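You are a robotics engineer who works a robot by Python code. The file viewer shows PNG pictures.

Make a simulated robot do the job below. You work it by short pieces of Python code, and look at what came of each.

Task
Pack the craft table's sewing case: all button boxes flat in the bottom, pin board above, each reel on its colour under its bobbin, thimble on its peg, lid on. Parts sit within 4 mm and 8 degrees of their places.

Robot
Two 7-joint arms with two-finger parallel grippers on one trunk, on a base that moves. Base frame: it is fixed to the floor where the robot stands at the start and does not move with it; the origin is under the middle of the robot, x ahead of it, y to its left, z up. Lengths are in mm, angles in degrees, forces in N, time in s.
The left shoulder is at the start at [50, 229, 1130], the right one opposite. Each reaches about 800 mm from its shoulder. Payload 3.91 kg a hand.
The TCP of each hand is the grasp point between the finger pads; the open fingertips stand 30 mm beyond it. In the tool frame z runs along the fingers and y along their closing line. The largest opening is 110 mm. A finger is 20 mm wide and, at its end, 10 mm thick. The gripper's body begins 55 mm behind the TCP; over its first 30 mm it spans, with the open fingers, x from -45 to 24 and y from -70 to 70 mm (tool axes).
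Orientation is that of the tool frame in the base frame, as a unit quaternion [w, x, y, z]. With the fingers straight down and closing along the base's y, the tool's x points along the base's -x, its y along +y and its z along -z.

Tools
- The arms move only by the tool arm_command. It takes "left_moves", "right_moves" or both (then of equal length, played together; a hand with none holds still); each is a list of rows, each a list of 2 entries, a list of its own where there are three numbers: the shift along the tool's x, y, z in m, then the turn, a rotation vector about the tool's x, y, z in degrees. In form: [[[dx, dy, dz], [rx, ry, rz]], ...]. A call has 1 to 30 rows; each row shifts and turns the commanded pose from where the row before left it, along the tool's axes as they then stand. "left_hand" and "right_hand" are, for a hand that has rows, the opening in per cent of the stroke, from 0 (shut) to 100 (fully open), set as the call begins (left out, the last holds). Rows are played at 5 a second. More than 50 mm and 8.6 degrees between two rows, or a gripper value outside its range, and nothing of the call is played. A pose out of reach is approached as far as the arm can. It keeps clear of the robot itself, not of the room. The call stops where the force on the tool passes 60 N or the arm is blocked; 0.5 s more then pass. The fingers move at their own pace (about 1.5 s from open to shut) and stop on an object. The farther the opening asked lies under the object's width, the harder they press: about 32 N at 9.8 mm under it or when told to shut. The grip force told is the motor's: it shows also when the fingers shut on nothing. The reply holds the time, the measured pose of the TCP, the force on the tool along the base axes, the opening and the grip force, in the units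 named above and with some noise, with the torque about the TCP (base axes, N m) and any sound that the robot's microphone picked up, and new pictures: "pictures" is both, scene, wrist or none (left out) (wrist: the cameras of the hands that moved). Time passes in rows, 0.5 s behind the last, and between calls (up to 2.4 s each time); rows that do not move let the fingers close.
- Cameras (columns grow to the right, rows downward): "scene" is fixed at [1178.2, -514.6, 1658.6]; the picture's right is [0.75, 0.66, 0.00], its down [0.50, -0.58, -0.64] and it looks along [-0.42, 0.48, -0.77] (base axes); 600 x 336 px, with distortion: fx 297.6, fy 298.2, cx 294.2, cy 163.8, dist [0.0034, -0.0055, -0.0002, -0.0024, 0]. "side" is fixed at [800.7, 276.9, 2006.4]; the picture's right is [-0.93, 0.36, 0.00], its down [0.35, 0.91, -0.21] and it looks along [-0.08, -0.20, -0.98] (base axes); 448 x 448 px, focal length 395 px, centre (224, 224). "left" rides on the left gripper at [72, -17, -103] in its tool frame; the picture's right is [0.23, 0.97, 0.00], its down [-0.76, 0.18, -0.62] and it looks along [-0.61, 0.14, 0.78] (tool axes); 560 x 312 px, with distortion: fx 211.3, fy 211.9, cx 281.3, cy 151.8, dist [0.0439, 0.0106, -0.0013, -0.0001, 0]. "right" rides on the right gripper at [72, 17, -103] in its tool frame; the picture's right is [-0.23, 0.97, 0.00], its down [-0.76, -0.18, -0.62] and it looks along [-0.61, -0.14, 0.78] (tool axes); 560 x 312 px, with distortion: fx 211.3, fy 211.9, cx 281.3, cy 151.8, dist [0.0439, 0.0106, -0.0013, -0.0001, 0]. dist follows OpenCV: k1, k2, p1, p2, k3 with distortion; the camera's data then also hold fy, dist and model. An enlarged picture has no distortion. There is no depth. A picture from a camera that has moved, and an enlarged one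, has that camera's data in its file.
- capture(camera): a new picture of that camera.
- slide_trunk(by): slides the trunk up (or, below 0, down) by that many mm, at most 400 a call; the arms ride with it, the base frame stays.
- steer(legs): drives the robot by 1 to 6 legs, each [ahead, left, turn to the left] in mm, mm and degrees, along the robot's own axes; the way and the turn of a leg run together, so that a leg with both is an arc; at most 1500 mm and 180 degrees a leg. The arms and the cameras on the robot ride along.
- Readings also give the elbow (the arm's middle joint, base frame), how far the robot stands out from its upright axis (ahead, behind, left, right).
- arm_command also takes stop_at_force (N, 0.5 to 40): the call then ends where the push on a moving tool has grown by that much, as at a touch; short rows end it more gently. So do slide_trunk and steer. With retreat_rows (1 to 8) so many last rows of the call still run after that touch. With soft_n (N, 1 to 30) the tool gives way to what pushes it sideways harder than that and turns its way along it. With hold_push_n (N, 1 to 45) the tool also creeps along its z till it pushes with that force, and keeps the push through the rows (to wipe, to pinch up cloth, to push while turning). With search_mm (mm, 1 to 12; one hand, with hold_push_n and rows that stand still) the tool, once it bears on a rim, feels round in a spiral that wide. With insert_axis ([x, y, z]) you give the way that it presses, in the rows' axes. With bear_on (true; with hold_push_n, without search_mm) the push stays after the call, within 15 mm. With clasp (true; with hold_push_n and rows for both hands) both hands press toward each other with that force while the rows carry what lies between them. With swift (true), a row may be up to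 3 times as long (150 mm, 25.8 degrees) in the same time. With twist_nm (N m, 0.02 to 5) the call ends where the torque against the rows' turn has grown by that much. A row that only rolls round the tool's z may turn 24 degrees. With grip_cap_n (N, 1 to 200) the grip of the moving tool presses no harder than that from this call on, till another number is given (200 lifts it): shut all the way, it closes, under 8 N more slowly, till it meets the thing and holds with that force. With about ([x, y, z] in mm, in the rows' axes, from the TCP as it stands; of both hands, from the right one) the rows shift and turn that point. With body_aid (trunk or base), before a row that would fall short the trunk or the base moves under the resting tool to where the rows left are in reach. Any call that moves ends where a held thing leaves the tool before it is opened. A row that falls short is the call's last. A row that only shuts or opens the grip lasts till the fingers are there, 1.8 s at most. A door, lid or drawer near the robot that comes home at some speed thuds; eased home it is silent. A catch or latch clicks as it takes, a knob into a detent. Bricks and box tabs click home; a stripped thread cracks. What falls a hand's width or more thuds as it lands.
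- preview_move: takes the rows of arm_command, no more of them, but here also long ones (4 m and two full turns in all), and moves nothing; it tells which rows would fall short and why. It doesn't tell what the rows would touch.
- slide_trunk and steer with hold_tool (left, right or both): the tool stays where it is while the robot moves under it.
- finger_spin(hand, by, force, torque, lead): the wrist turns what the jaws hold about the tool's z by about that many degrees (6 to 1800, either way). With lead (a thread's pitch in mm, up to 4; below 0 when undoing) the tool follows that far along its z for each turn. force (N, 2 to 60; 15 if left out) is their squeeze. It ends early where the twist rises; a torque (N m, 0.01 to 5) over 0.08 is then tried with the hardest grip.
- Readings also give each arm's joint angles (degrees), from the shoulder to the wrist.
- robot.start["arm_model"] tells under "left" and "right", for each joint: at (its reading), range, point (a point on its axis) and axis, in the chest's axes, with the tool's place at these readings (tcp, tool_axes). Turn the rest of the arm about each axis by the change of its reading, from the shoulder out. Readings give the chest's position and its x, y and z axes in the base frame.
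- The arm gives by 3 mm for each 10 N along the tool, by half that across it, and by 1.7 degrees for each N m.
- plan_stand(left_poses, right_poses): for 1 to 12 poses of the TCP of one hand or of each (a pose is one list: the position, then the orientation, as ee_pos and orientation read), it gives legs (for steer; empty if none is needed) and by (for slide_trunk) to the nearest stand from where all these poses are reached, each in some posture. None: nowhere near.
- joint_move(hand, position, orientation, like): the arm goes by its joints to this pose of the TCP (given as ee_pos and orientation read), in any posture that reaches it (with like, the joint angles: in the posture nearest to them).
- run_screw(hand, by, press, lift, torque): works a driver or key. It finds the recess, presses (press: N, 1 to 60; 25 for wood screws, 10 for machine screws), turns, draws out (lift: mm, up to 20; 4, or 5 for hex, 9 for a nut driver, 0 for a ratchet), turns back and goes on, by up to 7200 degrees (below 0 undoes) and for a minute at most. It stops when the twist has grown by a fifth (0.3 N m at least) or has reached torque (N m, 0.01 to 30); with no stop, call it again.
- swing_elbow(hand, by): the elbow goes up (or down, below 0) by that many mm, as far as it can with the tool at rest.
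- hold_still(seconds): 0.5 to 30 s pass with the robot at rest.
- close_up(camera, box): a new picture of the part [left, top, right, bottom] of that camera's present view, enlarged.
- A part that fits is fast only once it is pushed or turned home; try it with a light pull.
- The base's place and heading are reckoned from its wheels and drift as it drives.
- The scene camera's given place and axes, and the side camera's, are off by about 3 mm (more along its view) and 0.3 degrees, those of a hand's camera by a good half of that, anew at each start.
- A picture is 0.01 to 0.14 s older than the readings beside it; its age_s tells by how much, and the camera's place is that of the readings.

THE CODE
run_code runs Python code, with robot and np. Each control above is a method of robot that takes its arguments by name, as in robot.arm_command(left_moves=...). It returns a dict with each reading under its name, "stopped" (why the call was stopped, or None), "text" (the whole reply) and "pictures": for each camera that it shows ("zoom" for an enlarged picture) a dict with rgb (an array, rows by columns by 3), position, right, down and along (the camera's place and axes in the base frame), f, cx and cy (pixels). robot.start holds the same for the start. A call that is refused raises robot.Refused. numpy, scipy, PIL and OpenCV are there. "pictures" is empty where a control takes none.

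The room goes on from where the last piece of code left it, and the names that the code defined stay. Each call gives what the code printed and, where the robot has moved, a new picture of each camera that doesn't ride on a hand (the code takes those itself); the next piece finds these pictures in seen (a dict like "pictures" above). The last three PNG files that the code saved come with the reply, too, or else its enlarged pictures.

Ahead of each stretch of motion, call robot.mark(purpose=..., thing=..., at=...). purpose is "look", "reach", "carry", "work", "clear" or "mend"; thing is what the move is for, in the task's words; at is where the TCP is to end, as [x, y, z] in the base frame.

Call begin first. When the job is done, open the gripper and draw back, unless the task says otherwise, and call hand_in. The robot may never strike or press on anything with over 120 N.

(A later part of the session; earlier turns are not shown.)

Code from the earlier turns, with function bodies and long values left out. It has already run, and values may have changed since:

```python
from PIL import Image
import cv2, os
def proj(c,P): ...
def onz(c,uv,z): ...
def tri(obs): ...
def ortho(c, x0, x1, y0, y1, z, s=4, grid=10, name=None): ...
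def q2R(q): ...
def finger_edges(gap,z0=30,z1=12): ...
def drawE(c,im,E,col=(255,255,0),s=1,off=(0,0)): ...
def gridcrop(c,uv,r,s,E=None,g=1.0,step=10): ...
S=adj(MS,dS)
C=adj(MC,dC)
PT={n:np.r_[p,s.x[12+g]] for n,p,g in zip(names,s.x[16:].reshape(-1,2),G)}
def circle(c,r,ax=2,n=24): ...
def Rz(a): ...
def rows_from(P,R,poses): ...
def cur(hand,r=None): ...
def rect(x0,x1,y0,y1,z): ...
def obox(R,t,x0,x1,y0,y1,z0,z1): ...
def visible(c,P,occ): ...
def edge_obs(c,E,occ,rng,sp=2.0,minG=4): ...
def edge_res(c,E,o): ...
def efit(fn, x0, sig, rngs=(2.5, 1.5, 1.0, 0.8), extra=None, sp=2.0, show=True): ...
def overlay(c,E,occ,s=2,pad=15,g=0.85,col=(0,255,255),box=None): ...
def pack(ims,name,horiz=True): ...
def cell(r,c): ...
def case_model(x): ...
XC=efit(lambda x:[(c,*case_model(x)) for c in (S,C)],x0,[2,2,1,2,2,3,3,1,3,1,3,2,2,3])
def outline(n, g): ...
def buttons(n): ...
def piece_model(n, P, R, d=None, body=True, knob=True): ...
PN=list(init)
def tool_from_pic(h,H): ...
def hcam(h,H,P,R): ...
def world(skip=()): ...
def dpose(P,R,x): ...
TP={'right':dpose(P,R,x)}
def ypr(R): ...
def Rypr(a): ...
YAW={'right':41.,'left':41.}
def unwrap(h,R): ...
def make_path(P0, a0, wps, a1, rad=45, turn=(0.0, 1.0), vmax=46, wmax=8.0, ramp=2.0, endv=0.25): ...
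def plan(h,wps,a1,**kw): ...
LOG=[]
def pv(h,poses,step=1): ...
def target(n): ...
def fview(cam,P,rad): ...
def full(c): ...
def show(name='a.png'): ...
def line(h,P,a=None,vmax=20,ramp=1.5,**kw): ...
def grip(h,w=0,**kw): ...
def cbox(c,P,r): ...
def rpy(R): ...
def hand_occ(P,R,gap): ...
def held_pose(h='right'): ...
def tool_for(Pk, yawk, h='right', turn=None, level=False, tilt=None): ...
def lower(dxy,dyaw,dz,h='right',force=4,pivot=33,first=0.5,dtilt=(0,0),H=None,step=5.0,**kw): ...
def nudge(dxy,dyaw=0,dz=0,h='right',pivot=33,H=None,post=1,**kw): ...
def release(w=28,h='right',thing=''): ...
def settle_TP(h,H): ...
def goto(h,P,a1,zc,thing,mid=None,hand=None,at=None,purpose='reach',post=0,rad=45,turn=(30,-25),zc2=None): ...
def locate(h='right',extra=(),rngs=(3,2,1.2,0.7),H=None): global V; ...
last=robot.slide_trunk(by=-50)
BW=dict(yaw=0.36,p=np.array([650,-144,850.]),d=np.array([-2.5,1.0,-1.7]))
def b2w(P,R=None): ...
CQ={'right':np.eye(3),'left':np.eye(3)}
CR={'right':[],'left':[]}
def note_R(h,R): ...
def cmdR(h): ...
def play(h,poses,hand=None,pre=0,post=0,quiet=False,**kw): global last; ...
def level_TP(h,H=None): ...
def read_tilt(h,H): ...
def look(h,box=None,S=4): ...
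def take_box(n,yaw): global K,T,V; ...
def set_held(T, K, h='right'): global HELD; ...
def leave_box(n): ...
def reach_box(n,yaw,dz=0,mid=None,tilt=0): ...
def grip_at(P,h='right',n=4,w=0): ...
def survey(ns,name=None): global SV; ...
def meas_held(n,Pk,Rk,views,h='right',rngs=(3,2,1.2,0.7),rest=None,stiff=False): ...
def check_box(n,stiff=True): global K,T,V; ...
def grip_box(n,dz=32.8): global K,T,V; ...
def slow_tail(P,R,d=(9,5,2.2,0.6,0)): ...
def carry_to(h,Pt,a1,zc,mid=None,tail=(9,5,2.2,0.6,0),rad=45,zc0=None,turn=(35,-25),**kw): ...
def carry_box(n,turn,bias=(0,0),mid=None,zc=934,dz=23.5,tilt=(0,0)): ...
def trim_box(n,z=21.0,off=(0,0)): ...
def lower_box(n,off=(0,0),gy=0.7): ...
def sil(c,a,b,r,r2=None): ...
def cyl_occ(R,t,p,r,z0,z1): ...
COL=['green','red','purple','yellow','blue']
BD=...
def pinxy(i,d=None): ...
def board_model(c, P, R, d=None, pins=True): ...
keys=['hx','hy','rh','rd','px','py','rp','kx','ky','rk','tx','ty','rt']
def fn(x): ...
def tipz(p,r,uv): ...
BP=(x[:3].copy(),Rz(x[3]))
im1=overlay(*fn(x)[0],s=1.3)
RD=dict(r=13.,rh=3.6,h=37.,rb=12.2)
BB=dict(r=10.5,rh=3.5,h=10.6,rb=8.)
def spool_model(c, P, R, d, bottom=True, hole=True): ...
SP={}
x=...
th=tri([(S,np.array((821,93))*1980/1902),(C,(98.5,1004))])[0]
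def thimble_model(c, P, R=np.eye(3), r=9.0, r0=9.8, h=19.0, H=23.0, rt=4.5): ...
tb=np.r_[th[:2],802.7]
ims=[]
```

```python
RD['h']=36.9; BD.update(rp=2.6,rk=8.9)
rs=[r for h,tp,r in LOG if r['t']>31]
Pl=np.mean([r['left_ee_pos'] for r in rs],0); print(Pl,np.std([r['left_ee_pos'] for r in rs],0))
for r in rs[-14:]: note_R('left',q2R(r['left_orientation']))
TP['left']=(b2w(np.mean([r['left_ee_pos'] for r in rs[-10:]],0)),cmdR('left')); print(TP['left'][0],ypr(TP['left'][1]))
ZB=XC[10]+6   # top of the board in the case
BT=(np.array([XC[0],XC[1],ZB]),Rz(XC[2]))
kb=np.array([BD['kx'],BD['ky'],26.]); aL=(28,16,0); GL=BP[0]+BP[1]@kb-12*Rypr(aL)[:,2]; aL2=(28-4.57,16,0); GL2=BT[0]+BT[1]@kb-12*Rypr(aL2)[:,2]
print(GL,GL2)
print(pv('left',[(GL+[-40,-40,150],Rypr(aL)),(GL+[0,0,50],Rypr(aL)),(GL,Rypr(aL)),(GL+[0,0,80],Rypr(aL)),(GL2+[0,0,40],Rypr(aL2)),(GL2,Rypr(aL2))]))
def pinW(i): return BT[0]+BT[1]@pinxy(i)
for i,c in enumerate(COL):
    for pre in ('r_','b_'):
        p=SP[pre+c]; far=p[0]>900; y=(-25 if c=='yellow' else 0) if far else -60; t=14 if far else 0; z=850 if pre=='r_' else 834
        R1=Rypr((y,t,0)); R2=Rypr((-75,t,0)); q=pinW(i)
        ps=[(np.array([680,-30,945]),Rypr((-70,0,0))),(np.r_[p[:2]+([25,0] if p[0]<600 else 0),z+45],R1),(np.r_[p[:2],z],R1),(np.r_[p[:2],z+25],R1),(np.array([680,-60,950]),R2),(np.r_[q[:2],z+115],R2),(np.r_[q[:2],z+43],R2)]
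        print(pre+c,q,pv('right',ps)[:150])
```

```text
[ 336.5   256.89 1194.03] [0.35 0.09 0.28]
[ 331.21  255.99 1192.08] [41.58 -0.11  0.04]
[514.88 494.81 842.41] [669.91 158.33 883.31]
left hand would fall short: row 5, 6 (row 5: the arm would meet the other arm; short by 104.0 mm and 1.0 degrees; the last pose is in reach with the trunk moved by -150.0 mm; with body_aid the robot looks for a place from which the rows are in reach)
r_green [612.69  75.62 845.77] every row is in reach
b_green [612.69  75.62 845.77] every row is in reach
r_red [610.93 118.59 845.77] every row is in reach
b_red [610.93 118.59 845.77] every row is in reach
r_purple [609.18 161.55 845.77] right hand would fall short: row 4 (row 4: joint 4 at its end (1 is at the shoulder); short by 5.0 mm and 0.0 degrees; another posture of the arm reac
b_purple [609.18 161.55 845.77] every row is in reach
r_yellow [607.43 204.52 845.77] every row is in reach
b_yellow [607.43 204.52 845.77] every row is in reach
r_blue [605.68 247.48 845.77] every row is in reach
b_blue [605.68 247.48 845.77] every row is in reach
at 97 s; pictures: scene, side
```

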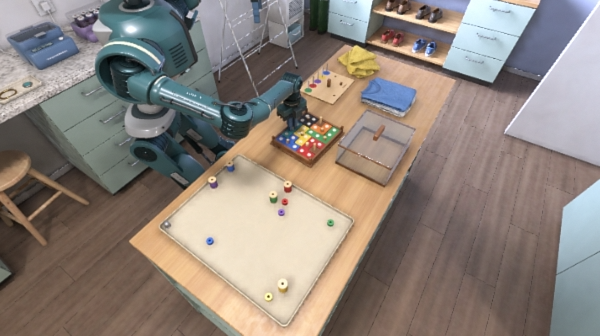

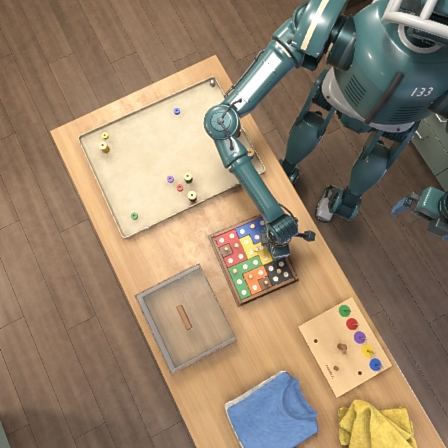

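```python
def play2(pl,pr,hl=None,hr=None):
    global last
    n=max(len(pl),len(pr)); ps={'left':list(pl)+[pl[-1]]*(n-len(pl)),'right':list(pr)+[pr[-1]]*(n-len(pr))}; assert n<=30
    a={h+'_moves':rows_from(*TP[h],ps[h]) for h in ps}; s=robot.preview_move(**a)['text']; print(n,s); assert s.startswith('every')
    if hl is not None: a['left_hand']=hl/1.1
    if hr is not None: a['right_hand']=hr/1.1
    last=r=robot.arm_command(**a)
    for h in ps:
        for p,q in ps[h]: YAW[h]=unwrap(h,q)[0]
        CQ[h]=CQ[h]@TP[h][1].T@ps[h][-1][1]; TP[h]=ps[h][-1]
        if r['stopped']: CR[h]=[]; TP[h]=b2w(*cur(h))
        note_R(h,cur(h)[1]); LOG.append((h,TP[h],r)); Pw,Rw=b2w(*cur(h))
        print(h,'t',r['t'],'aim',ps[h][-1][0],'read-aim',Pw-ps[h][-1][0],unwrap(h,Rw)-unwrap(h,ps[h][-1][1]),'F',r[h+'_wrist_force'],'gap',r[h+'_finger_gap'],'q',r[h+'_joint angles'],'cz',r['chest position'][2],r['stopped'])
leave_box('teal')
P=TP['right'][0]; g=np.r_[SP['r_blue'][:2],845.]
pr=plan('right',[np.r_[P[:2],912],[600,-60,912],np.r_[g[:2],900],g],(-60,0,0),rad=40,turn=(30,-35))
pl=plan('left',[GL+[-15,-10,120],GL+[0,0,45],GL],aL,rad=70,turn=(0,-50))
robot.mark(purpose='reach',thing='pin board',at=[float(v) for v in GL])
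play2(pl,pr,38,40)
survey(PN,'b.png')
H=look('left'); FC=fview('scene',BP[0],120); FS=fview('side',BP[0],130); P,R=TP['left']; gap=last['left_finger_gap']+1; rt=ypr(cmdR('left'))[1:]
def fn(x):
    p,r=dpose(P,R,x); c=hcam('left',H,p,r); E,occ=board_model(c,*BP); return [(c,E,occ+hand_occ(p,r,gap))]
x=efit(fn,np.zeros(6),[3,3,3,.5,.5,.5],rngs=(4,3,2,1.2,0.7),sp=1.5,extra=lambda x:(ypr(dpose(P,R,x)[1])[1:]-rt)/0.12); print(x,efit.sd)
p,r=dpose(P,R,x); FE=finger_edges(gap)@r.T+p; im=overlay(*fn(x)[0],s=1,box=full(H)); drawE(hcam('left',H,p,r),im,FE)
pack([im,pack([gridcrop(c,proj(c,p+r@[0,0,25]),60,4,FE,0.8,0) for c in (FC,FS)],None)],'a.png',False);
```

```text
14 every row is in reach
left t 101.0 aim [514.88 494.81 842.41] read-aim [-0.09  0.57 -0.71] [-0.03  0.03 -0.27] F [0.1, 0.2, 0.0] gap 37.6 q [74.6, 22.6, -89.8, 39.7, 84.1, -59.4, 4.6] cz 1181.1 None
right t 101.0 aim [ 550.52 -147.72  845.  ] read-aim [-0.89 -0.9   1.7 ] [-0.15 -0.06  0.1 ] F [0.0, 0.0, -0.2] gap 39.8 q [60.8, 72.8, -95.0, 137.2, -120.8, 74.8, -9.2] cz 1181.1 None
edge fit: n, median |e| mm [(743, 0.06), (1847, 0.08)]
case moved [-0.    0.13  0.  ] z 0.43135760722006666
red off [0.02 0.34] -0.0
green off [0.48 0.35] 0.12
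yellow off [1.08 0.26] 0.17
blue off [-0.48 -0.38] 0.35
teal off [-0.71  1.02] -0.21
orange off [-0.99  0.01] 0.08
black off [-0.41  1.13] -0.24
edge fit: n, median |e| mm [(359, 0.09)]
[-0.25  0.84 -0.45 -0.13 -0.18 -0.08] [0.08 0.1  0.13 0.05 0.06 0.05]
at 101 s; pictures: scene, side, b.png, a.png
```

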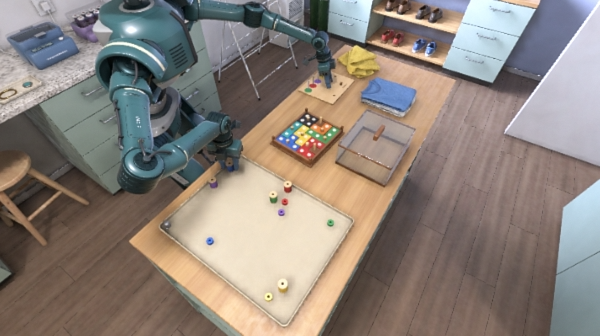

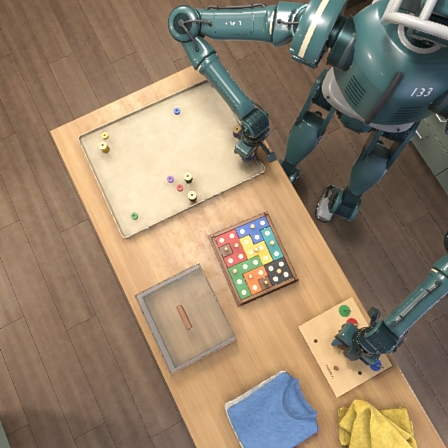

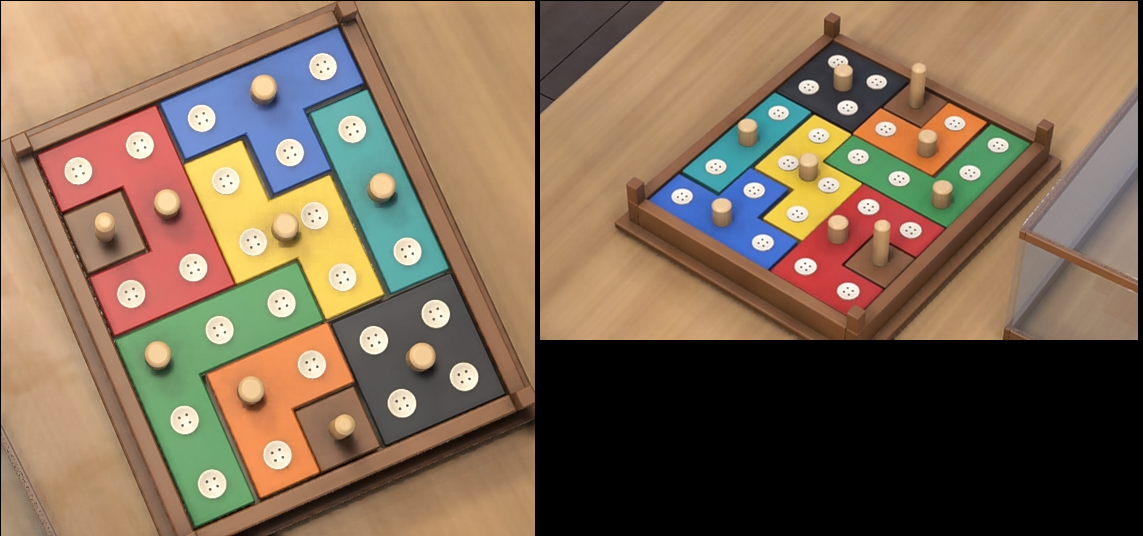

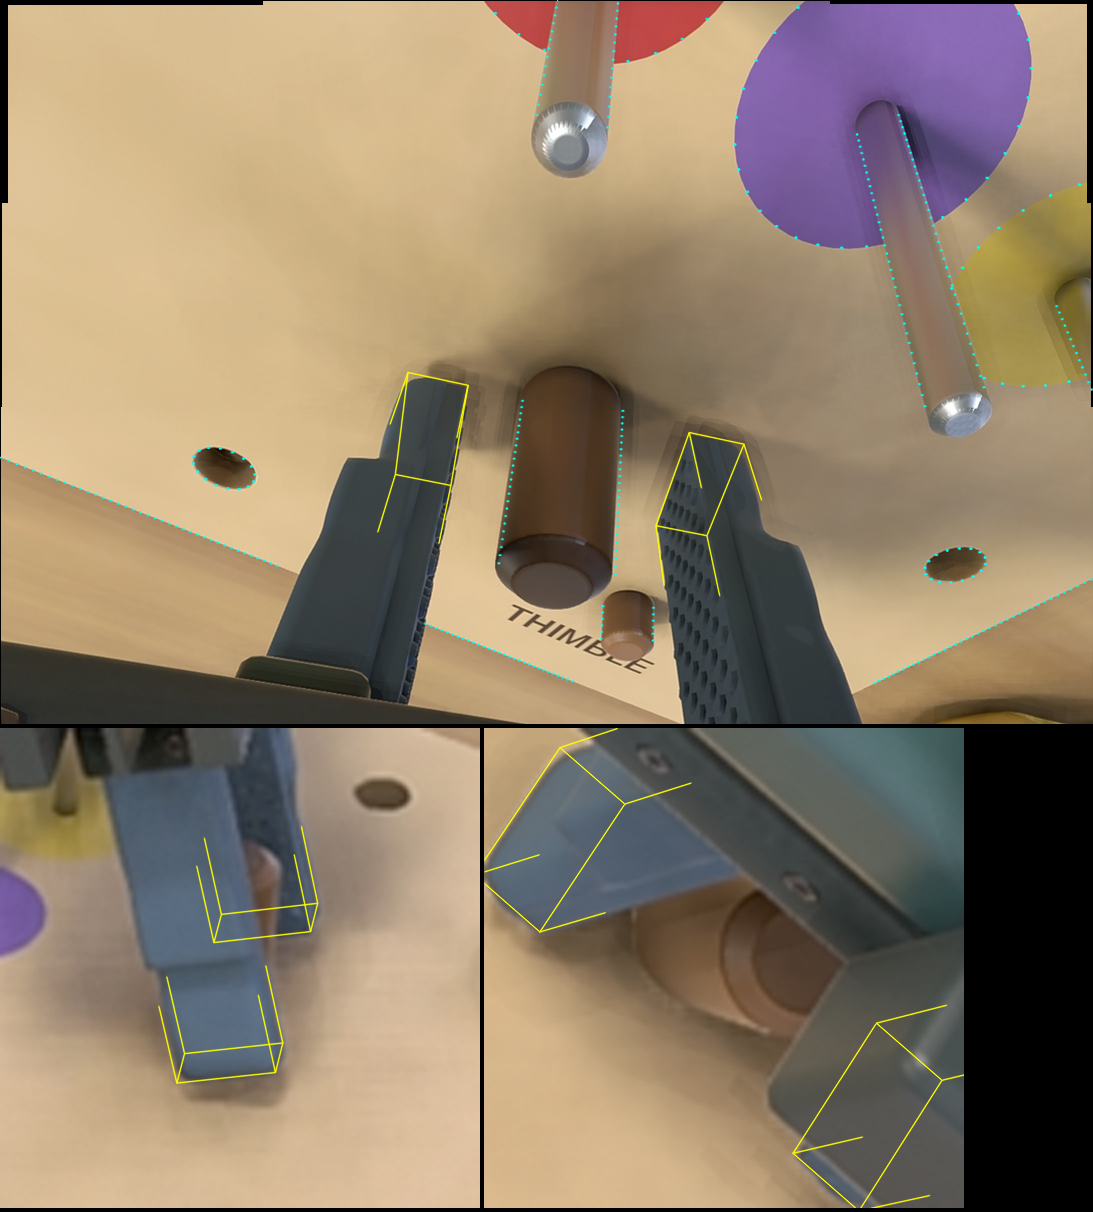

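```python
TP['left']=(p,r); settle_TP('left',None)
grip_at(GL,'left')
def pegs_model(c):
    E=[]
    for q in (cell(0,4),cell(2,0)):
        b=Rz(XC[2])@q+[XC[0],XC[1],0]; E+=sil(c,b+[0,0,823],b+[0,0,853],5.0)
    return np.array(E)
def meas_board(Pk,Rk,views,rest=None,rngs=(3,2,1.2,0.7),near_case=False):
    h='left'; P,R=TP[h]; gap=last[h+'_finger_gap']+1.5; H=views[0]; rt=ypr(cur(h)[1])[1:]*0.4+0.6*ypr(tool_from_pic(h,H)[1])[1:]
    ph,rh=(Pk-P)@R,R.T@Rk
    def poses(x):
        p,r=dpose(P,R,x[:6]); a,b=dpose(ph,rh,x[6:]); return (p,r),(p+r@a,r@b)
    def fn(x):
        (p,r),(pk,rk)=poses(x); o=[]
        for i,c in enumerate([hcam(h,H,p,r)]+views[1:]):
            e,oc=board_model(c,pk,rk); o.append((c,e,oc+hand_occ(p,r,gap)))
        return o
    def extra(x):
        (p,r),(pk,rk)=poses(x); o=(ypr(r)[1:]-rt)/0.12
        return o if rest is None else np.r_[o,(pk[2]-rest)/0.08,rpy(rk)[1:]/0.1]
    x=efit(fn,np.zeros(12),[2,2,2,.4,.4,.5,1.5,1.5,1,1,1,2],rngs=rngs,sp=1.5,extra=extra); print('tool d',x[:6],'in hand d',x[6:],efit.sd[:3])
    m=fn(x); im=pack([overlay(*m[0],s=1,box=full(H)),pack([overlay(q[0],np.concatenate([q[1]]+([pegs_model(q[0])] if near_case else [])),q[2],s=1.3) for q in m[1:]],None)],None,False)
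    Image.fromarray(im).save('a.png'); return poses(x)
V=[look('left'),fview('scene',BP[0],130),fview('side',BP[0],130)]
T,K=meas_board(*BP,V,rest=BP[0][2]); print(K[0]-BP[0],rpy(K[1])); set_held(T,K,'left')
Pt,a1=tool_for(BT[0]+[0,0,24],XC[2],h='left',turn=-4)
robot.mark(purpose='carry',thing='pin board',at=[float(v) for v in Pt-[0,0,24]])
carry_to('left',Pt,a1,Pt[2]+24,rad=40,vmax=36,tail=(6,3,1,0,0))
Pk,Rk=held_pose('left'); V=[look('left'),fview('scene',Pk,135),fview('side',Pk,135)]
T,K=meas_board(Pk,Rk,V,near_case=True); print('board off',K[0]-BT[0],rpy(K[1])-[XC[2],0,0])
```

```text
t 101.8 1 rows; aim [514.73 495.58 841.97] [28.   16.   -0.03] read-aim [ 0.36 -0.6  -0.07] [-0.07 -0.03  0.01] F [1.0, -0.4, 0.2] gap 17.8 32.1 q [74.6, 22.6, -89.8, 39.9, 84.0, -59.4, 4.7] cz 1181.1
edge fit: n, median |e| mm [(348, 0.08), (863, 0.1), (542, 0.05)]
tool d [ 0.3  -0.43  0.04  0.01 -0.05 -0.14] in hand d [ 0.08  1.33  0.19 -0.17  0.12 -0.14] [0.08 0.11 0.13]
[-0.3   0.76 -0.18] [6.95 0.1  0.08]
20 every row is in reach
t 105.9 20 rows; aim [670.37 157.88 907.08] [23.38 16.   -0.03] read-aim [0.52 1.97 0.02] [ 0.08 -0.07 -0.17] F [0.1, -0.1, -2.9] gap 17.8 31.9 q [80.2, -9.5, -93.1, 50.6, 72.1, -71.2, 45.1] cz 1184.3
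edge fit: n, median |e| mm [(350, 0.1), (764, 0.08), (637, 0.1)]
tool d [ 0.61  1.31 -0.05 -0.02  0.03 -0.06] in hand d [-0.01  0.02  0.05 -0.02  0.04 -0.14] [0.08 0.11 0.14]
board off [ 0.6   1.33 23.91] [0.07 0.16 0.04]
at 106 s; pictures: scene, side, a.png
```

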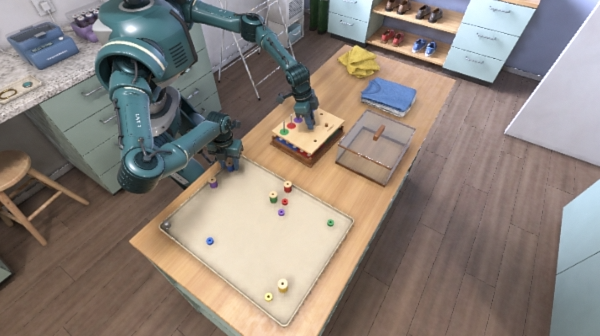

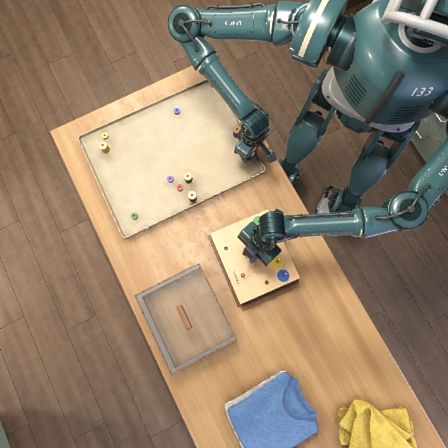

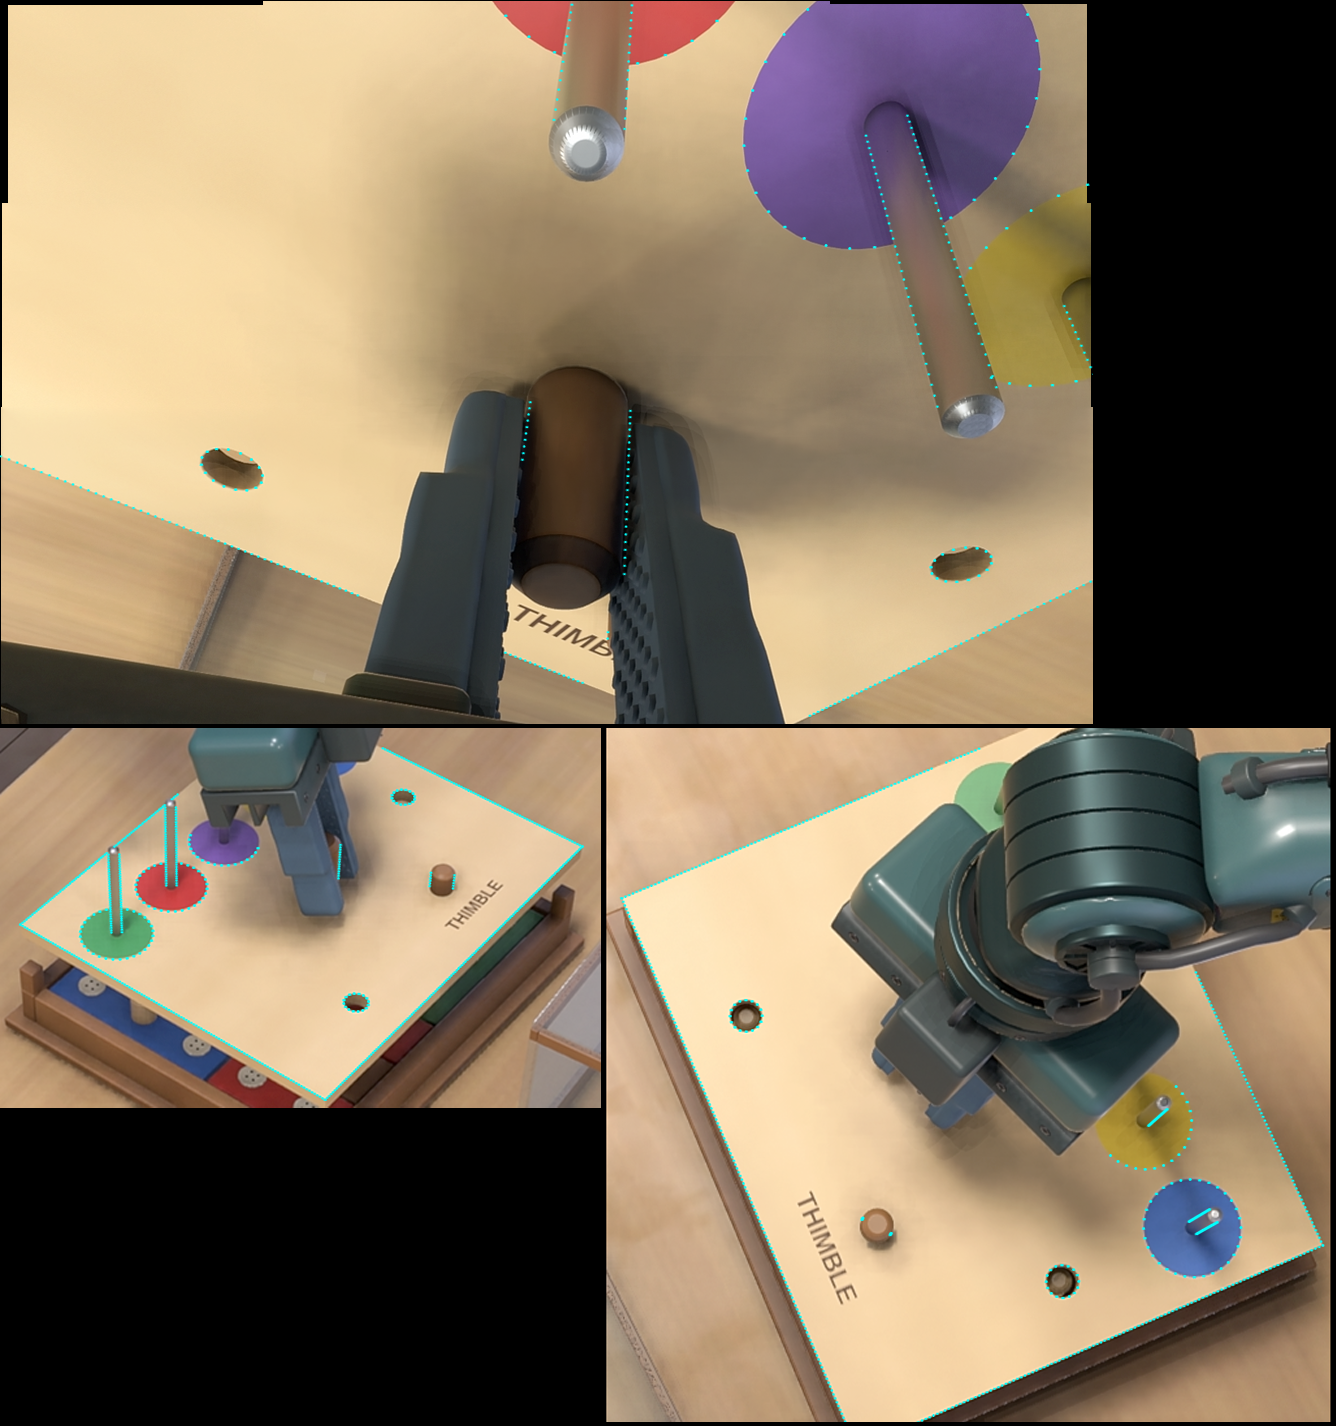

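```python
e=K[0]-BT[0]-[0,0.15,0]; set_held(T,K,'left')
lower(-e[:2],0,e[2]+0.3,h='left',force=6,pivot=20)
Pk,Rk=held_pose('left'); V=[look('left'),fview('scene',Pk,135),fview('side',Pk,135)]
T,K=meas_board(Pk,Rk,V,near_case=True); print('board off',K[0]-BT[0],rpy(K[1])-[XC[2],0,0])
```

```text
t 107.9 8 rows; aim [670.37 158.02 882.82] [23.38 15.98 -0.04] read-aim [-0.26 -0.47  2.68] [ 0.09  0.05 -0.19] F [-1.8, 0.9, 1.2] gap 17.8 32.4 q [79.5, -10.0, -95.9, 49.6, 73.2, -68.6, 45.6] cz 1179.5
edge fit: n, median |e| mm [(348, 0.11), (763, 0.08), (643, 0.11)]
tool d [-0.69 -0.63  2.37  0.03 -0.08 -0.04] in hand d [ 0.02 -0.06 -0.03  0.01 -0.04 -0.04] [0.09 0.12 0.14]
board off [-0.64 -0.52  2.09] [0.07 0.03 0.05]
at 108 s; pictures: scene, side, a.png
```

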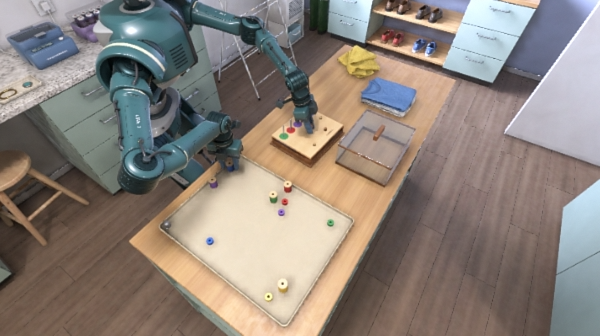

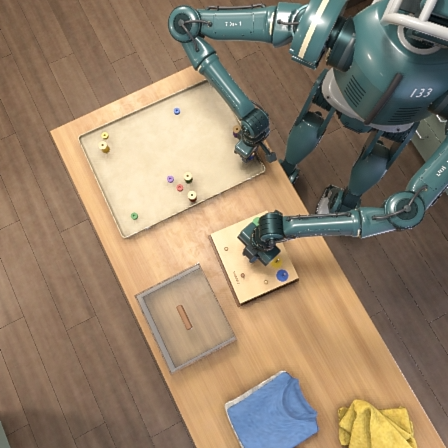

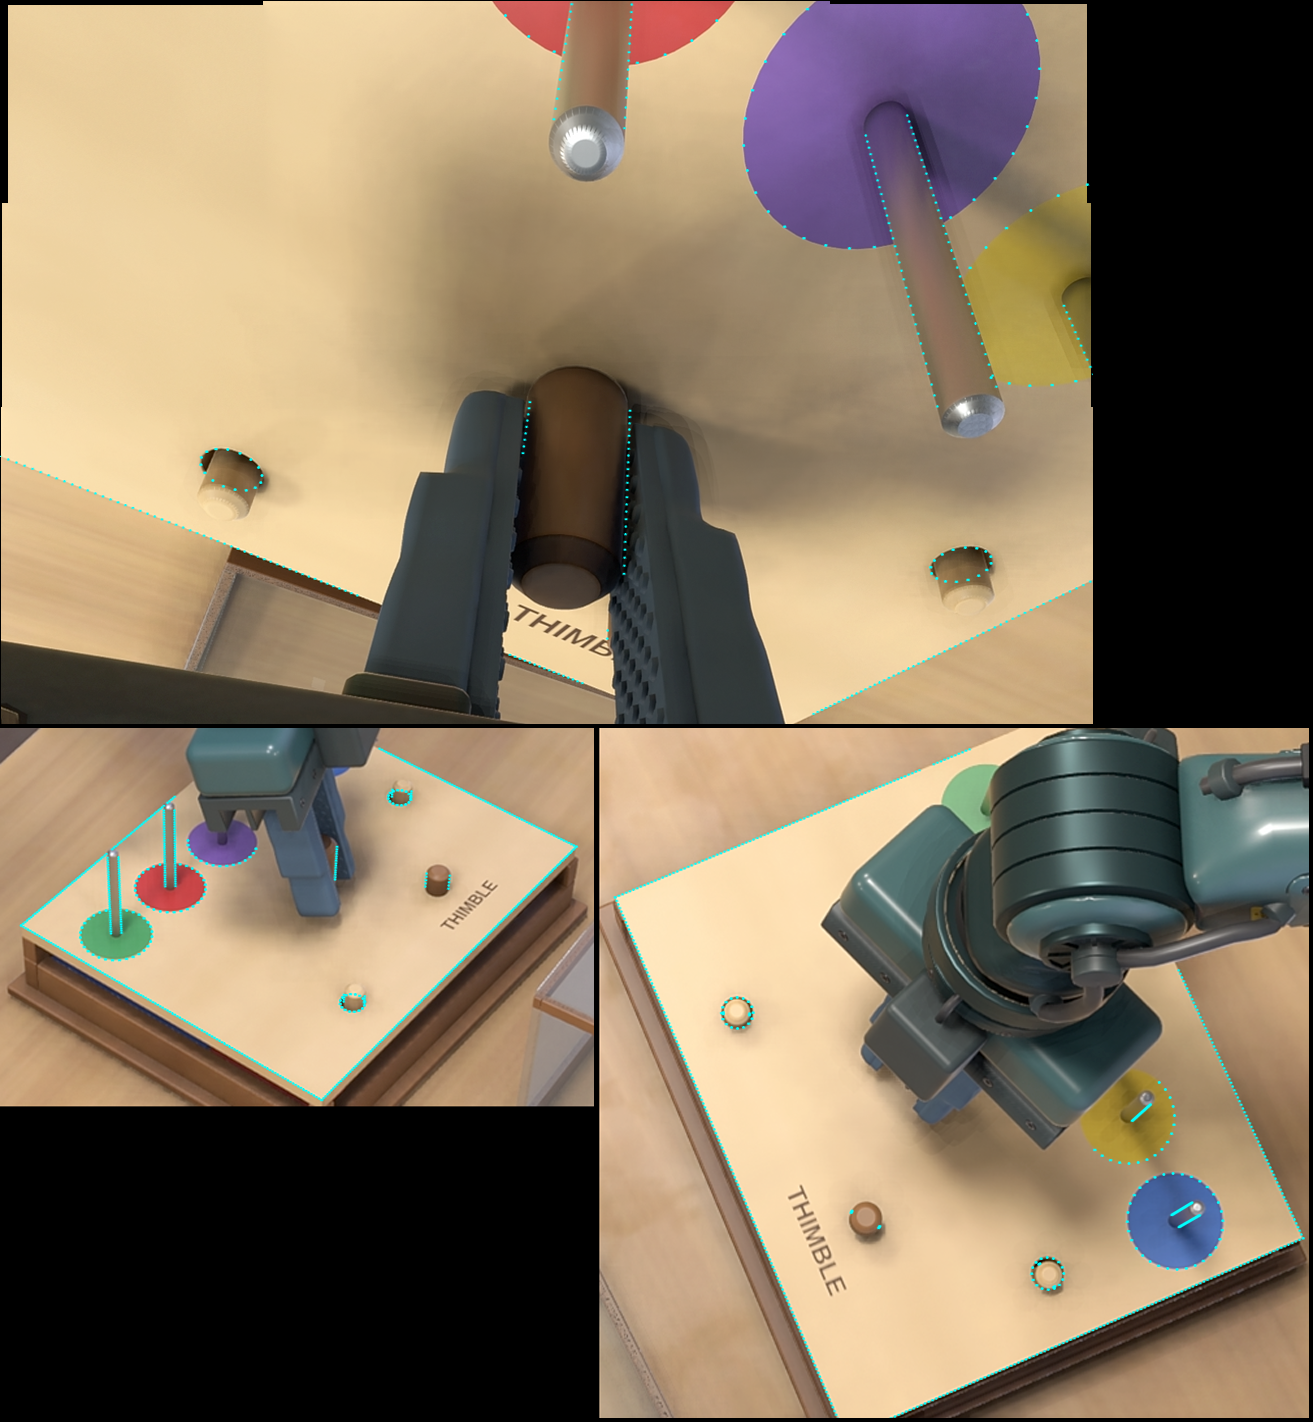

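```python
BD['th']=8.; set_held(T,K,'left'); BP=(K[0].copy(),Rz(rpy(K[1])[0]))
PARK=np.array([400,330,1010.])
robot.mark(purpose='clear',thing='pin board',at=PARK.tolist()); grip('left',38,quiet=True)
P=TP['left'][0]; ps=plan('left',[np.r_[P[:2],985],PARK],(35,0,0),rad=50,turn=(70,1.0)); s=pv('left',ps); print(len(ps),s); assert s.startswith('every'); play('left',ps)
def survey_board(name=None):
    global BP,SV
    SV=[fview('side',BP[0],135),fview('scene',BP[0],135)]; ho=hand_occ(*TP['right'],40)+placed_occ()
    def fn(x):
        p,r=dpose(*BP,x); return [(c,board_model(c,p,r)[0],board_model(c,p,r)[1]+ho) for c in SV]
    x=efit(fn,np.zeros(6),[1,1,1,.3,.3,.5],rngs=(1.5,1,0.7),sp=1.5); BP=dpose(*BP,x); print('board',x,BP[0]-[XC[0],XC[1],0],rpy(BP[1])-[XC[2],0,0])
    if name: pack([c['rgb'] for c in SV],name)
PLACED={}
def placed_occ():
    return sum([cyl_occ(np.eye(3),p,np.zeros(3),(RD if n[0]=='r' else BB)['r'],-(RD if n[0]=='r' else BB)['h'],-0.3) for n,p in PLACED.items()],[])
survey_board('b.png')
def dims(n): return RD if n[0]=='r' else BB
def spool_edges(c,P,R,n):
    d=dims(n); E=list(circle((0,0,0),d['r'],2,48))+list(circle((0,0,0),d['rh'],2,24))
    v=(c['position']-P)@R; a=np.arctan2(v[1],v[0])+np.linspace(-1.35,1.35,22); q=np.c_[d['r']*np.cos(a),d['r']*np.sin(a),np.full(22,-d['h'])]
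    return np.concatenate([np.array(E),np.stack([q[:-1],q[1:]],1)])@R.T+P,cyl_occ(R,P,np.zeros(3),d['r']-0.5,-d['h']+0.6,-0.3)
def locate_spool(n):
    global V
    h='right'; H=look(h,[200,30,370,170]); V=[H]; P,R=TP[h]; R=cmdR(h); gap=last[h+'_finger_gap']+1
    def fn(x):
        p=P+x; c=hcam(h,H,p,R); E,occ=spool_edges(c,SP[n],np.eye(3),n); return [(c,E,occ+hand_occ(p,R,gap))]
    zr=b2w(cur(h)[0])[2]
    x=efit(fn,(b2w(cur(h)[0])-P),[1.5,1.5,0.7],rngs=(2.5,1.5,1.0,0.6),sp=1.0); print('tool d',x,efit.sd); TP[h]=(P+x,R)
    im=overlay(*fn(x)[0],s=1,box=full(H)); Image.fromarray(im).save('a.png'); return im
locate_spool('r_blue'); print(TP['right'][0]-g)
```

```text
12 every row is in reach
t 111.7 12 rows; aim [ 400.  330. 1010.] [35. -0.  0.] read-aim [-0.37 -1.25 -1.7 ] [-0.09  0.26 -0.32] F [-0.5, -0.3, -0.3] gap 37.2 0.0 q [89.5, 45.5, -87.0, 100.7, 90.2, -92.4, 48.5] cz 1185.9
edge fit: n, median |e| mm [(1229, 0.1), (1227, 0.07)]
board [ 0.4   0.   -0.02  0.03 -0.    0.05] [ -0.24  -0.52 847.84] [ 0.13 -0.    0.03]
edge fit: n, median |e| mm [(93, 0.09)]
tool d [-0.85 -0.54  1.51] [0.15 0.33 0.47]
[-0.85 -0.54  1.51]
at 112 s; pictures: scene, side, b.png, a.png
```

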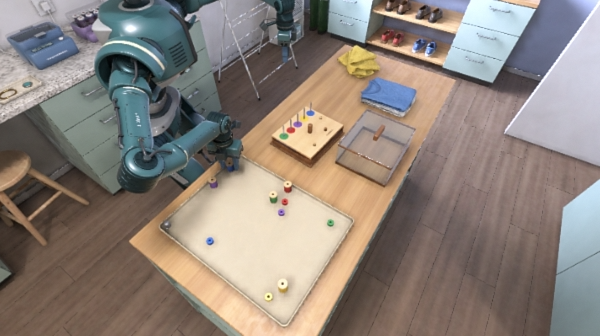

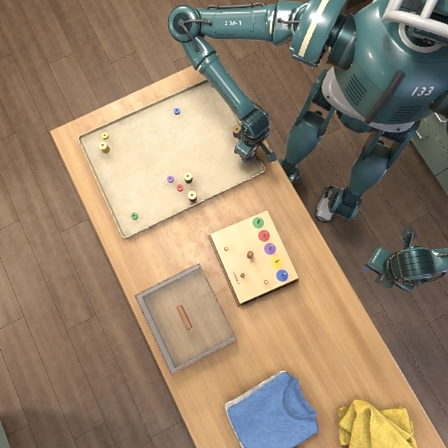

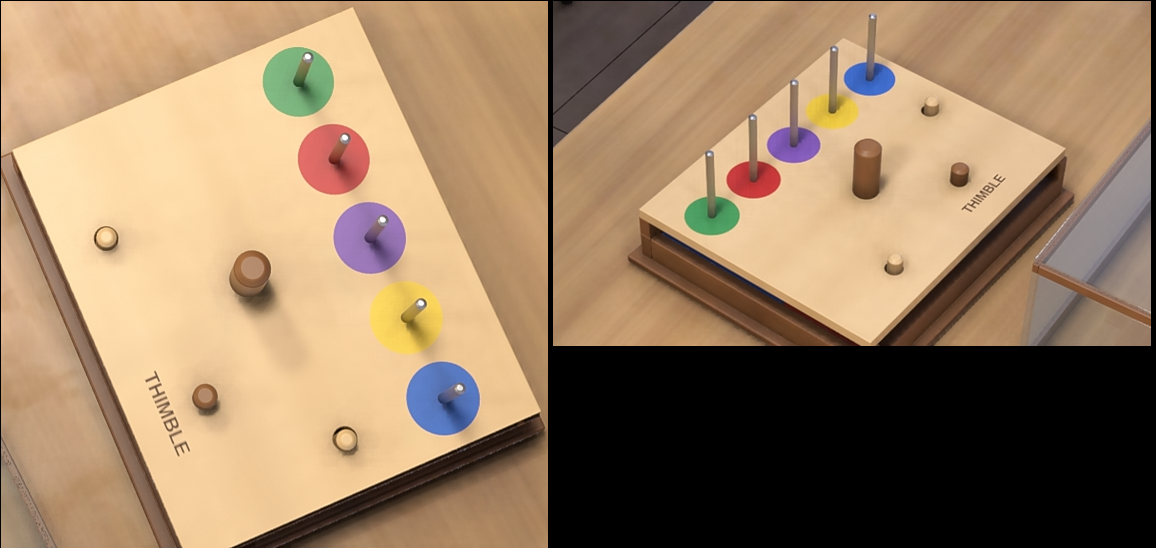

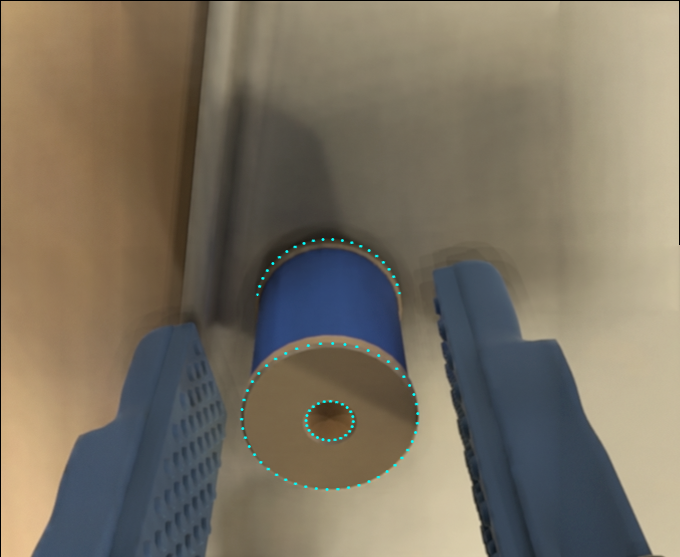

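```python
def pinW(i): return BP[0]+BP[1]@pinxy(i)
def meas_spool(n,Pk,Rk,views,rest=None,rngs=(2.5,1.5,1.0,0.6),board=True,stiff=True,edges=None):
    h='right'; P,R=TP[h]; gap=last[h+'_finger_gap']+1.0; H=views[0]; rt=ypr(cur(h)[1])*0.4+0.6*ypr(tool_from_pic(h,H)[1]); rt[0]+=BW['yaw']
    ph,rh=(Pk-P)@R,R.T@Rk; edges=edges or spool_edges; pr=b2w(cur(h)[0])
    def poses(x):
        p,r=dpose(P,R,x[:6]); a,b=dpose(ph,rh,x[6:]); return (p,r),(p+r@a,r@b)
    def fn(x):
        (p,r),(pk,rk)=poses(x); o=[]; ho=hand_occ(p,r,gap)+placed_occ()
        for i,c in enumerate([hcam(h,H,p,r)]+views[1:]):
            e,oc=edges(c,pk,rk,n)
            if board:
                e2,oc2=board_model(c,*BP); oc=oc+oc2
                if i==0: e=np.concatenate([e,e2]+[spool_edges(c,q,np.eye(3),m)[0][:48] for m,q in PLACED.items()])
            o.append((c,e,oc+ho))
        return o
    def extra(x):
        (p,r),(pk,rk)=poses(x); o=((ypr(r)-rt+180)%360-180)/[0.25,0.12,0.12]
        if not board: o=np.r_[o,(p-pr)/1.0]
        return o if rest is None else np.r_[o,(pk[2]-rest)/0.08,rpy(rk)[1:]/0.25]
    x=efit(fn,np.r_[np.clip(pr-P,-2.5,2.5)*0.7,np.zeros(9)],[2,2,2,.4,.4,.5]+([.3,.3,.2,.3,.3,.01] if stiff else [1.5,1.5,1.5,1,1,.01]),rngs=rngs,sp=1.2,extra=extra); print('tool d',x[:6],'in hand d',x[6:11],'read-seen',pr-poses(x)[0][0])
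    m=fn(x); ims=[overlay(*m[0],s=1,box=full(H))]
    for q in m[1:]: ims.append(overlay(q[0],np.concatenate([q[1]]+([board_model(q[0],*BP)[0]] if board else [])),q[2],s=4,box=cbox(q[0],Pk-[0,0,22],62)))
    im=pack(ims,None); Image.fromarray(cv2.resize(im,None,fx=0.75,fy=0.75,interpolation=cv2.INTER_AREA) if board else im).save('a.png')
    return poses(x)
def grip_spool(n,g):
    global V,T,K
    grip_at(g); V=[look('right',[200,30,370,170]),fview('scene',SP[n]-[0,0,10],20)]
    T,K=meas_spool(n,SP[n],np.eye(3),V,rest=SP[n][2],board=False,stiff=False); print('moved',K[0]-SP[n],rpy(K[1]),'in hand',(K[0]-T[0])@T[1])
def tip(n): return pinW(COL.index(n[2:]))+[0,0,55]
def bottom(n): return K[0]-K[1][:,2]*dims(n)['h']
def carry_spool(n,yaw,mid=None,zc0=None,bias=(-1.2,-0.3,1.3),clear=4.5):
    a=unwrap('right',TP['right'][1]); a1=np.array([yaw,a[1],a[2]]); Pt=tip(n)+[0,0,dims(n)['h']+clear]+bias-Rypr(a1)@HELD[0]
    robot.mark(purpose='carry',thing=n[2:]+(' reel' if n[0]=='r' else ' bobbin'),at=[float(v) for v in Pt-[0,0,60 if n[0]=='r' else 23]])
    carry_to('right',Pt,a1,Pt[2]+27,mid,zc0=zc0,rad=50,turn=(25,-25))
def check_spool(n,**kw):
    global V,T,K
    Pk,Rk=held_pose(); V=[look('right',[175,5,395,170]),fview('scene',Pk-[0,0,22],25)]
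    T,K=meas_spool(n,Pk,Rk,V,**kw); print('bottom off tip',bottom(n)-tip(n),'axis lean',np.degrees(K[1][:2,2]))
grip_spool('r_blue',g)
```

```text
t 112.6 4 rows; aim [ 550.52 -147.72  845.  ] [-60.02  -0.01  -0.  ] read-aim [-1.28 -1.3   1.1 ] [-0.03 -0.07 -0.31] F [-0.9, -0.4, 6.0] gap 25.6 32.4 q [60.4, 72.4, -95.2, 136.4, -121.0, 74.3, -9.5] cz 1185.8
edge fit: n, median |e| mm [(77, 0.1), (62, 0.24)]
tool d [-0.99 -0.22  0.55 -0.    0.22 -0.02] in hand d [ 0.38  0.2   0.55 -0.15 -0.02] read-seen [-0.29 -1.08  0.55]
moved [-1.03  0.21  0.01] [-0.02  0.08  0.05] in hand [0.38 0.2  5.94]
at 113 s; pictures: scene, side, a.png
```

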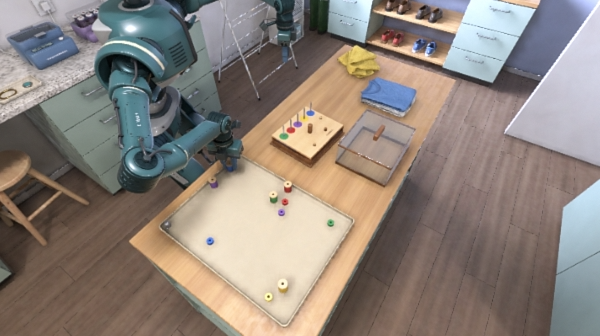

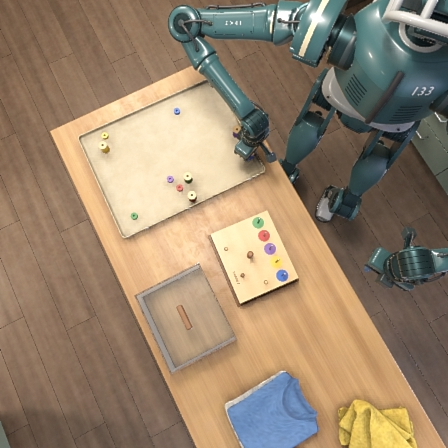

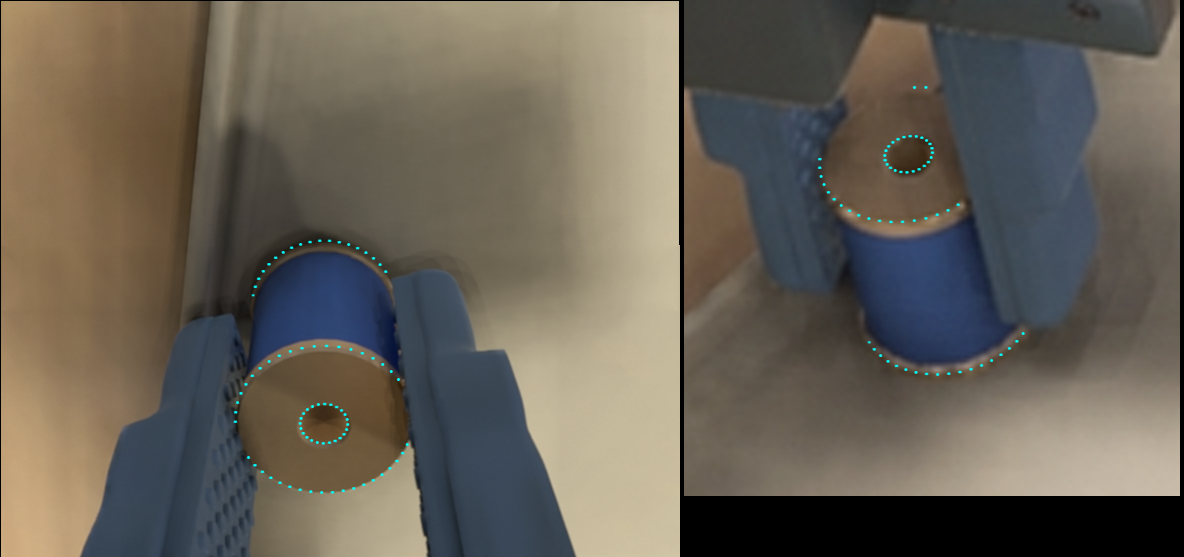

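```python
def unload(h='right',f0=0):
    F=np.array(last[h+'_wrist_force'])
    if F[2]-f0>2: TP[h]=(TP[h][0]-[0,0,0.25*(F[2]-f0)],TP[h][1])
set_held(T,K); unload()
carry_spool('r_blue',-70,mid=[(590,-35,976)],zc0=878); check_spool('r_blue')
```

```text
17 every row is in reach
t 116.3 17 rows; aim [604.   246.11 951.53] [-70.    -0.02  -0.04] read-aim [ 1.36 -0.77 -0.73] [-0.26  0.04  0.2 ] F [-0.2, -0.6, 0.3] gap 25.5 31.6 q [82.1, 0.8, -83.8, 50.3, -100.2, 89.6, -19.0] cz 1187.6
edge fit: n, median |e| mm [(417, 0.04), (74, 0.24)]
tool d [ 3.48 -1.07 -0.79  0.05 -0.17 -0.24] in hand d [-0.18  0.08  0.1   0.05 -0.17] read-seen [-2.12  0.31  0.07]
bottom off tip [ 2.51 -1.55  4.92] axis lean [-0.11  0.06]
at 116 s; pictures: scene, side, a.png
```

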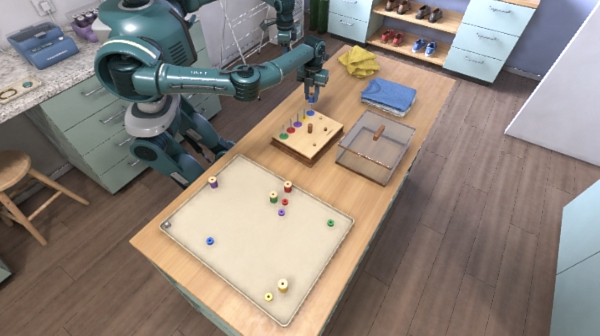

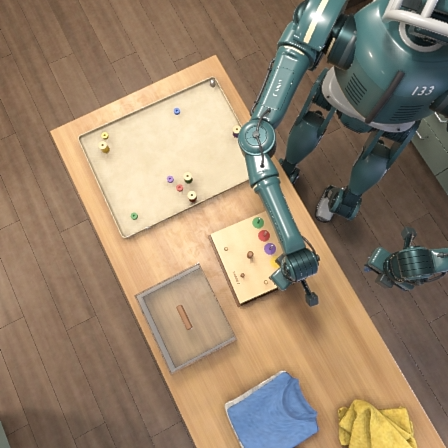

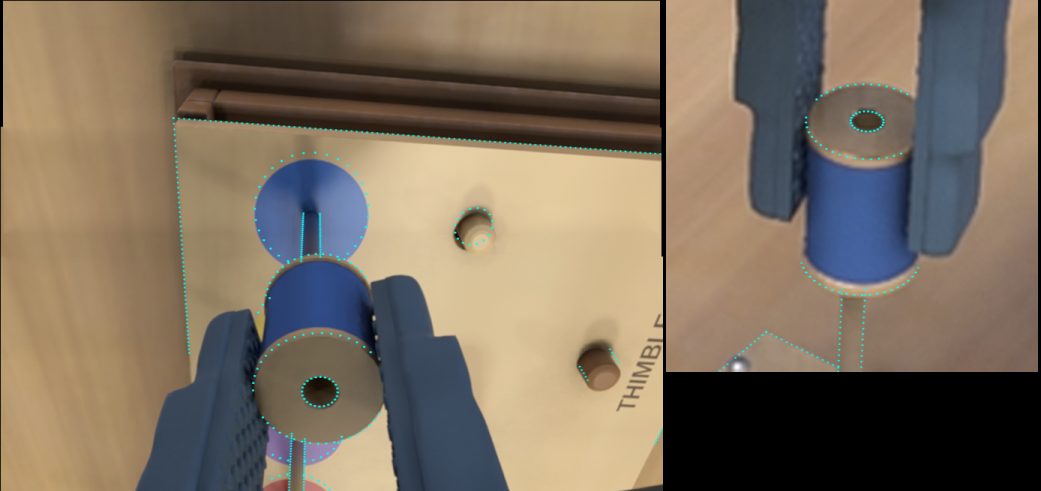

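```python
_bm=board_model
def board_marks(c,P,R):
    E,occ=_bm(c,P,R); return E[4+32:],occ+sum([cyl_occ(R,P,q,5,0,9) for q in (cell(0,4),cell(2,0))],[])
def meas_spool(n,Pk,Rk,views,rest=None,rngs=(3.5,2.5,1.5,1.0,0.6),board=True,stiff=True,edges=None):
    h='right'; P,R=TP[h]; gap=last[h+'_finger_gap']+1.0; H=views[0]; rt=ypr(cur(h)[1])*0.4+0.6*ypr(tool_from_pic(h,H)[1]); rt[0]+=BW['yaw']
    ph,rh=(Pk-P)@R,R.T@Rk; edges=edges or spool_edges; pr=b2w(cur(h)[0])
    def poses(x):
        p,r=dpose(P,R,x[:6]); a,b=dpose(ph,rh,x[6:]); return (p,r),(p+r@a,r@b)
    po=placed_occ()
    def fn(x):
        (p,r),(pk,rk)=poses(x); o=[]; ho=hand_occ(p,r,gap)+po
        for i,c in enumerate([hcam(h,H,p,r)]+views[1:]):
            e,oc=edges(c,pk,rk,n)
            if board:
                e2,oc2=board_marks(c,*BP); oc=oc+oc2
                if i==0: e=np.concatenate([e,e2]+[circle(q,dims(m)['r'],2,48) for m,q in PLACED.items() if m[0]=='b' or 'b'+m[1:] not in PLACED])
            o.append((c,e,oc+ho))
        return o
    def extra(x):
        (p,r),(pk,rk)=poses(x); o=np.r_[((ypr(r)-rt+180)%360-180)/[0.25,0.12,0.12],(p-pr)/1.2]
        return o if rest is None else np.r_[o,(pk[2]-rest)/0.08,rpy(rk)[1:]/0.25]
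    x=efit(fn,np.r_[pr-P,np.zeros(9)],[2,2,2,.4,.4,.5]+([.3,.3,.2,.3,.3,.01] if stiff else [1.5,1.5,1.5,1,1,.01]),rngs=rngs,sp=1.2,extra=extra); print('tool d',x[:6],'in hand d',x[6:11],'read-seen',pr-poses(x)[0][0])
    m=fn(x); ims=[overlay(*m[0],s=1,box=full(H))]
    for q in m[1:]: ims.append(overlay(q[0],np.concatenate([q[1]]+([board_marks(q[0],*BP)[0]] if board else [])),q[2],s=4,box=cbox(q[0],Pk-[0,0,22],62)))
    Image.fromarray(pack(ims,None)).save('a.png')
    return poses(x)
Pk,Rk=held_pose(); T,K=meas_spool('r_blue',Pk,Rk,V); print('bottom off tip',bottom('r_blue')-tip('r_blue'),np.degrees(K[1][:2,2]))
```

```text
edge fit: n, median |e| mm [(267, 0.04), (73, 0.2)]
tool d [ 3.07  0.35 -1.84  0.11 -0.35 -0.2 ] in hand d [-0.21 -0.07  0.1   0.02 -0.15] read-seen [-1.7  -1.12  1.11]
bottom off tip [ 2.11 -0.14  3.87] [-0.31 -0.03]
at 116 s; pictures: a.png
```

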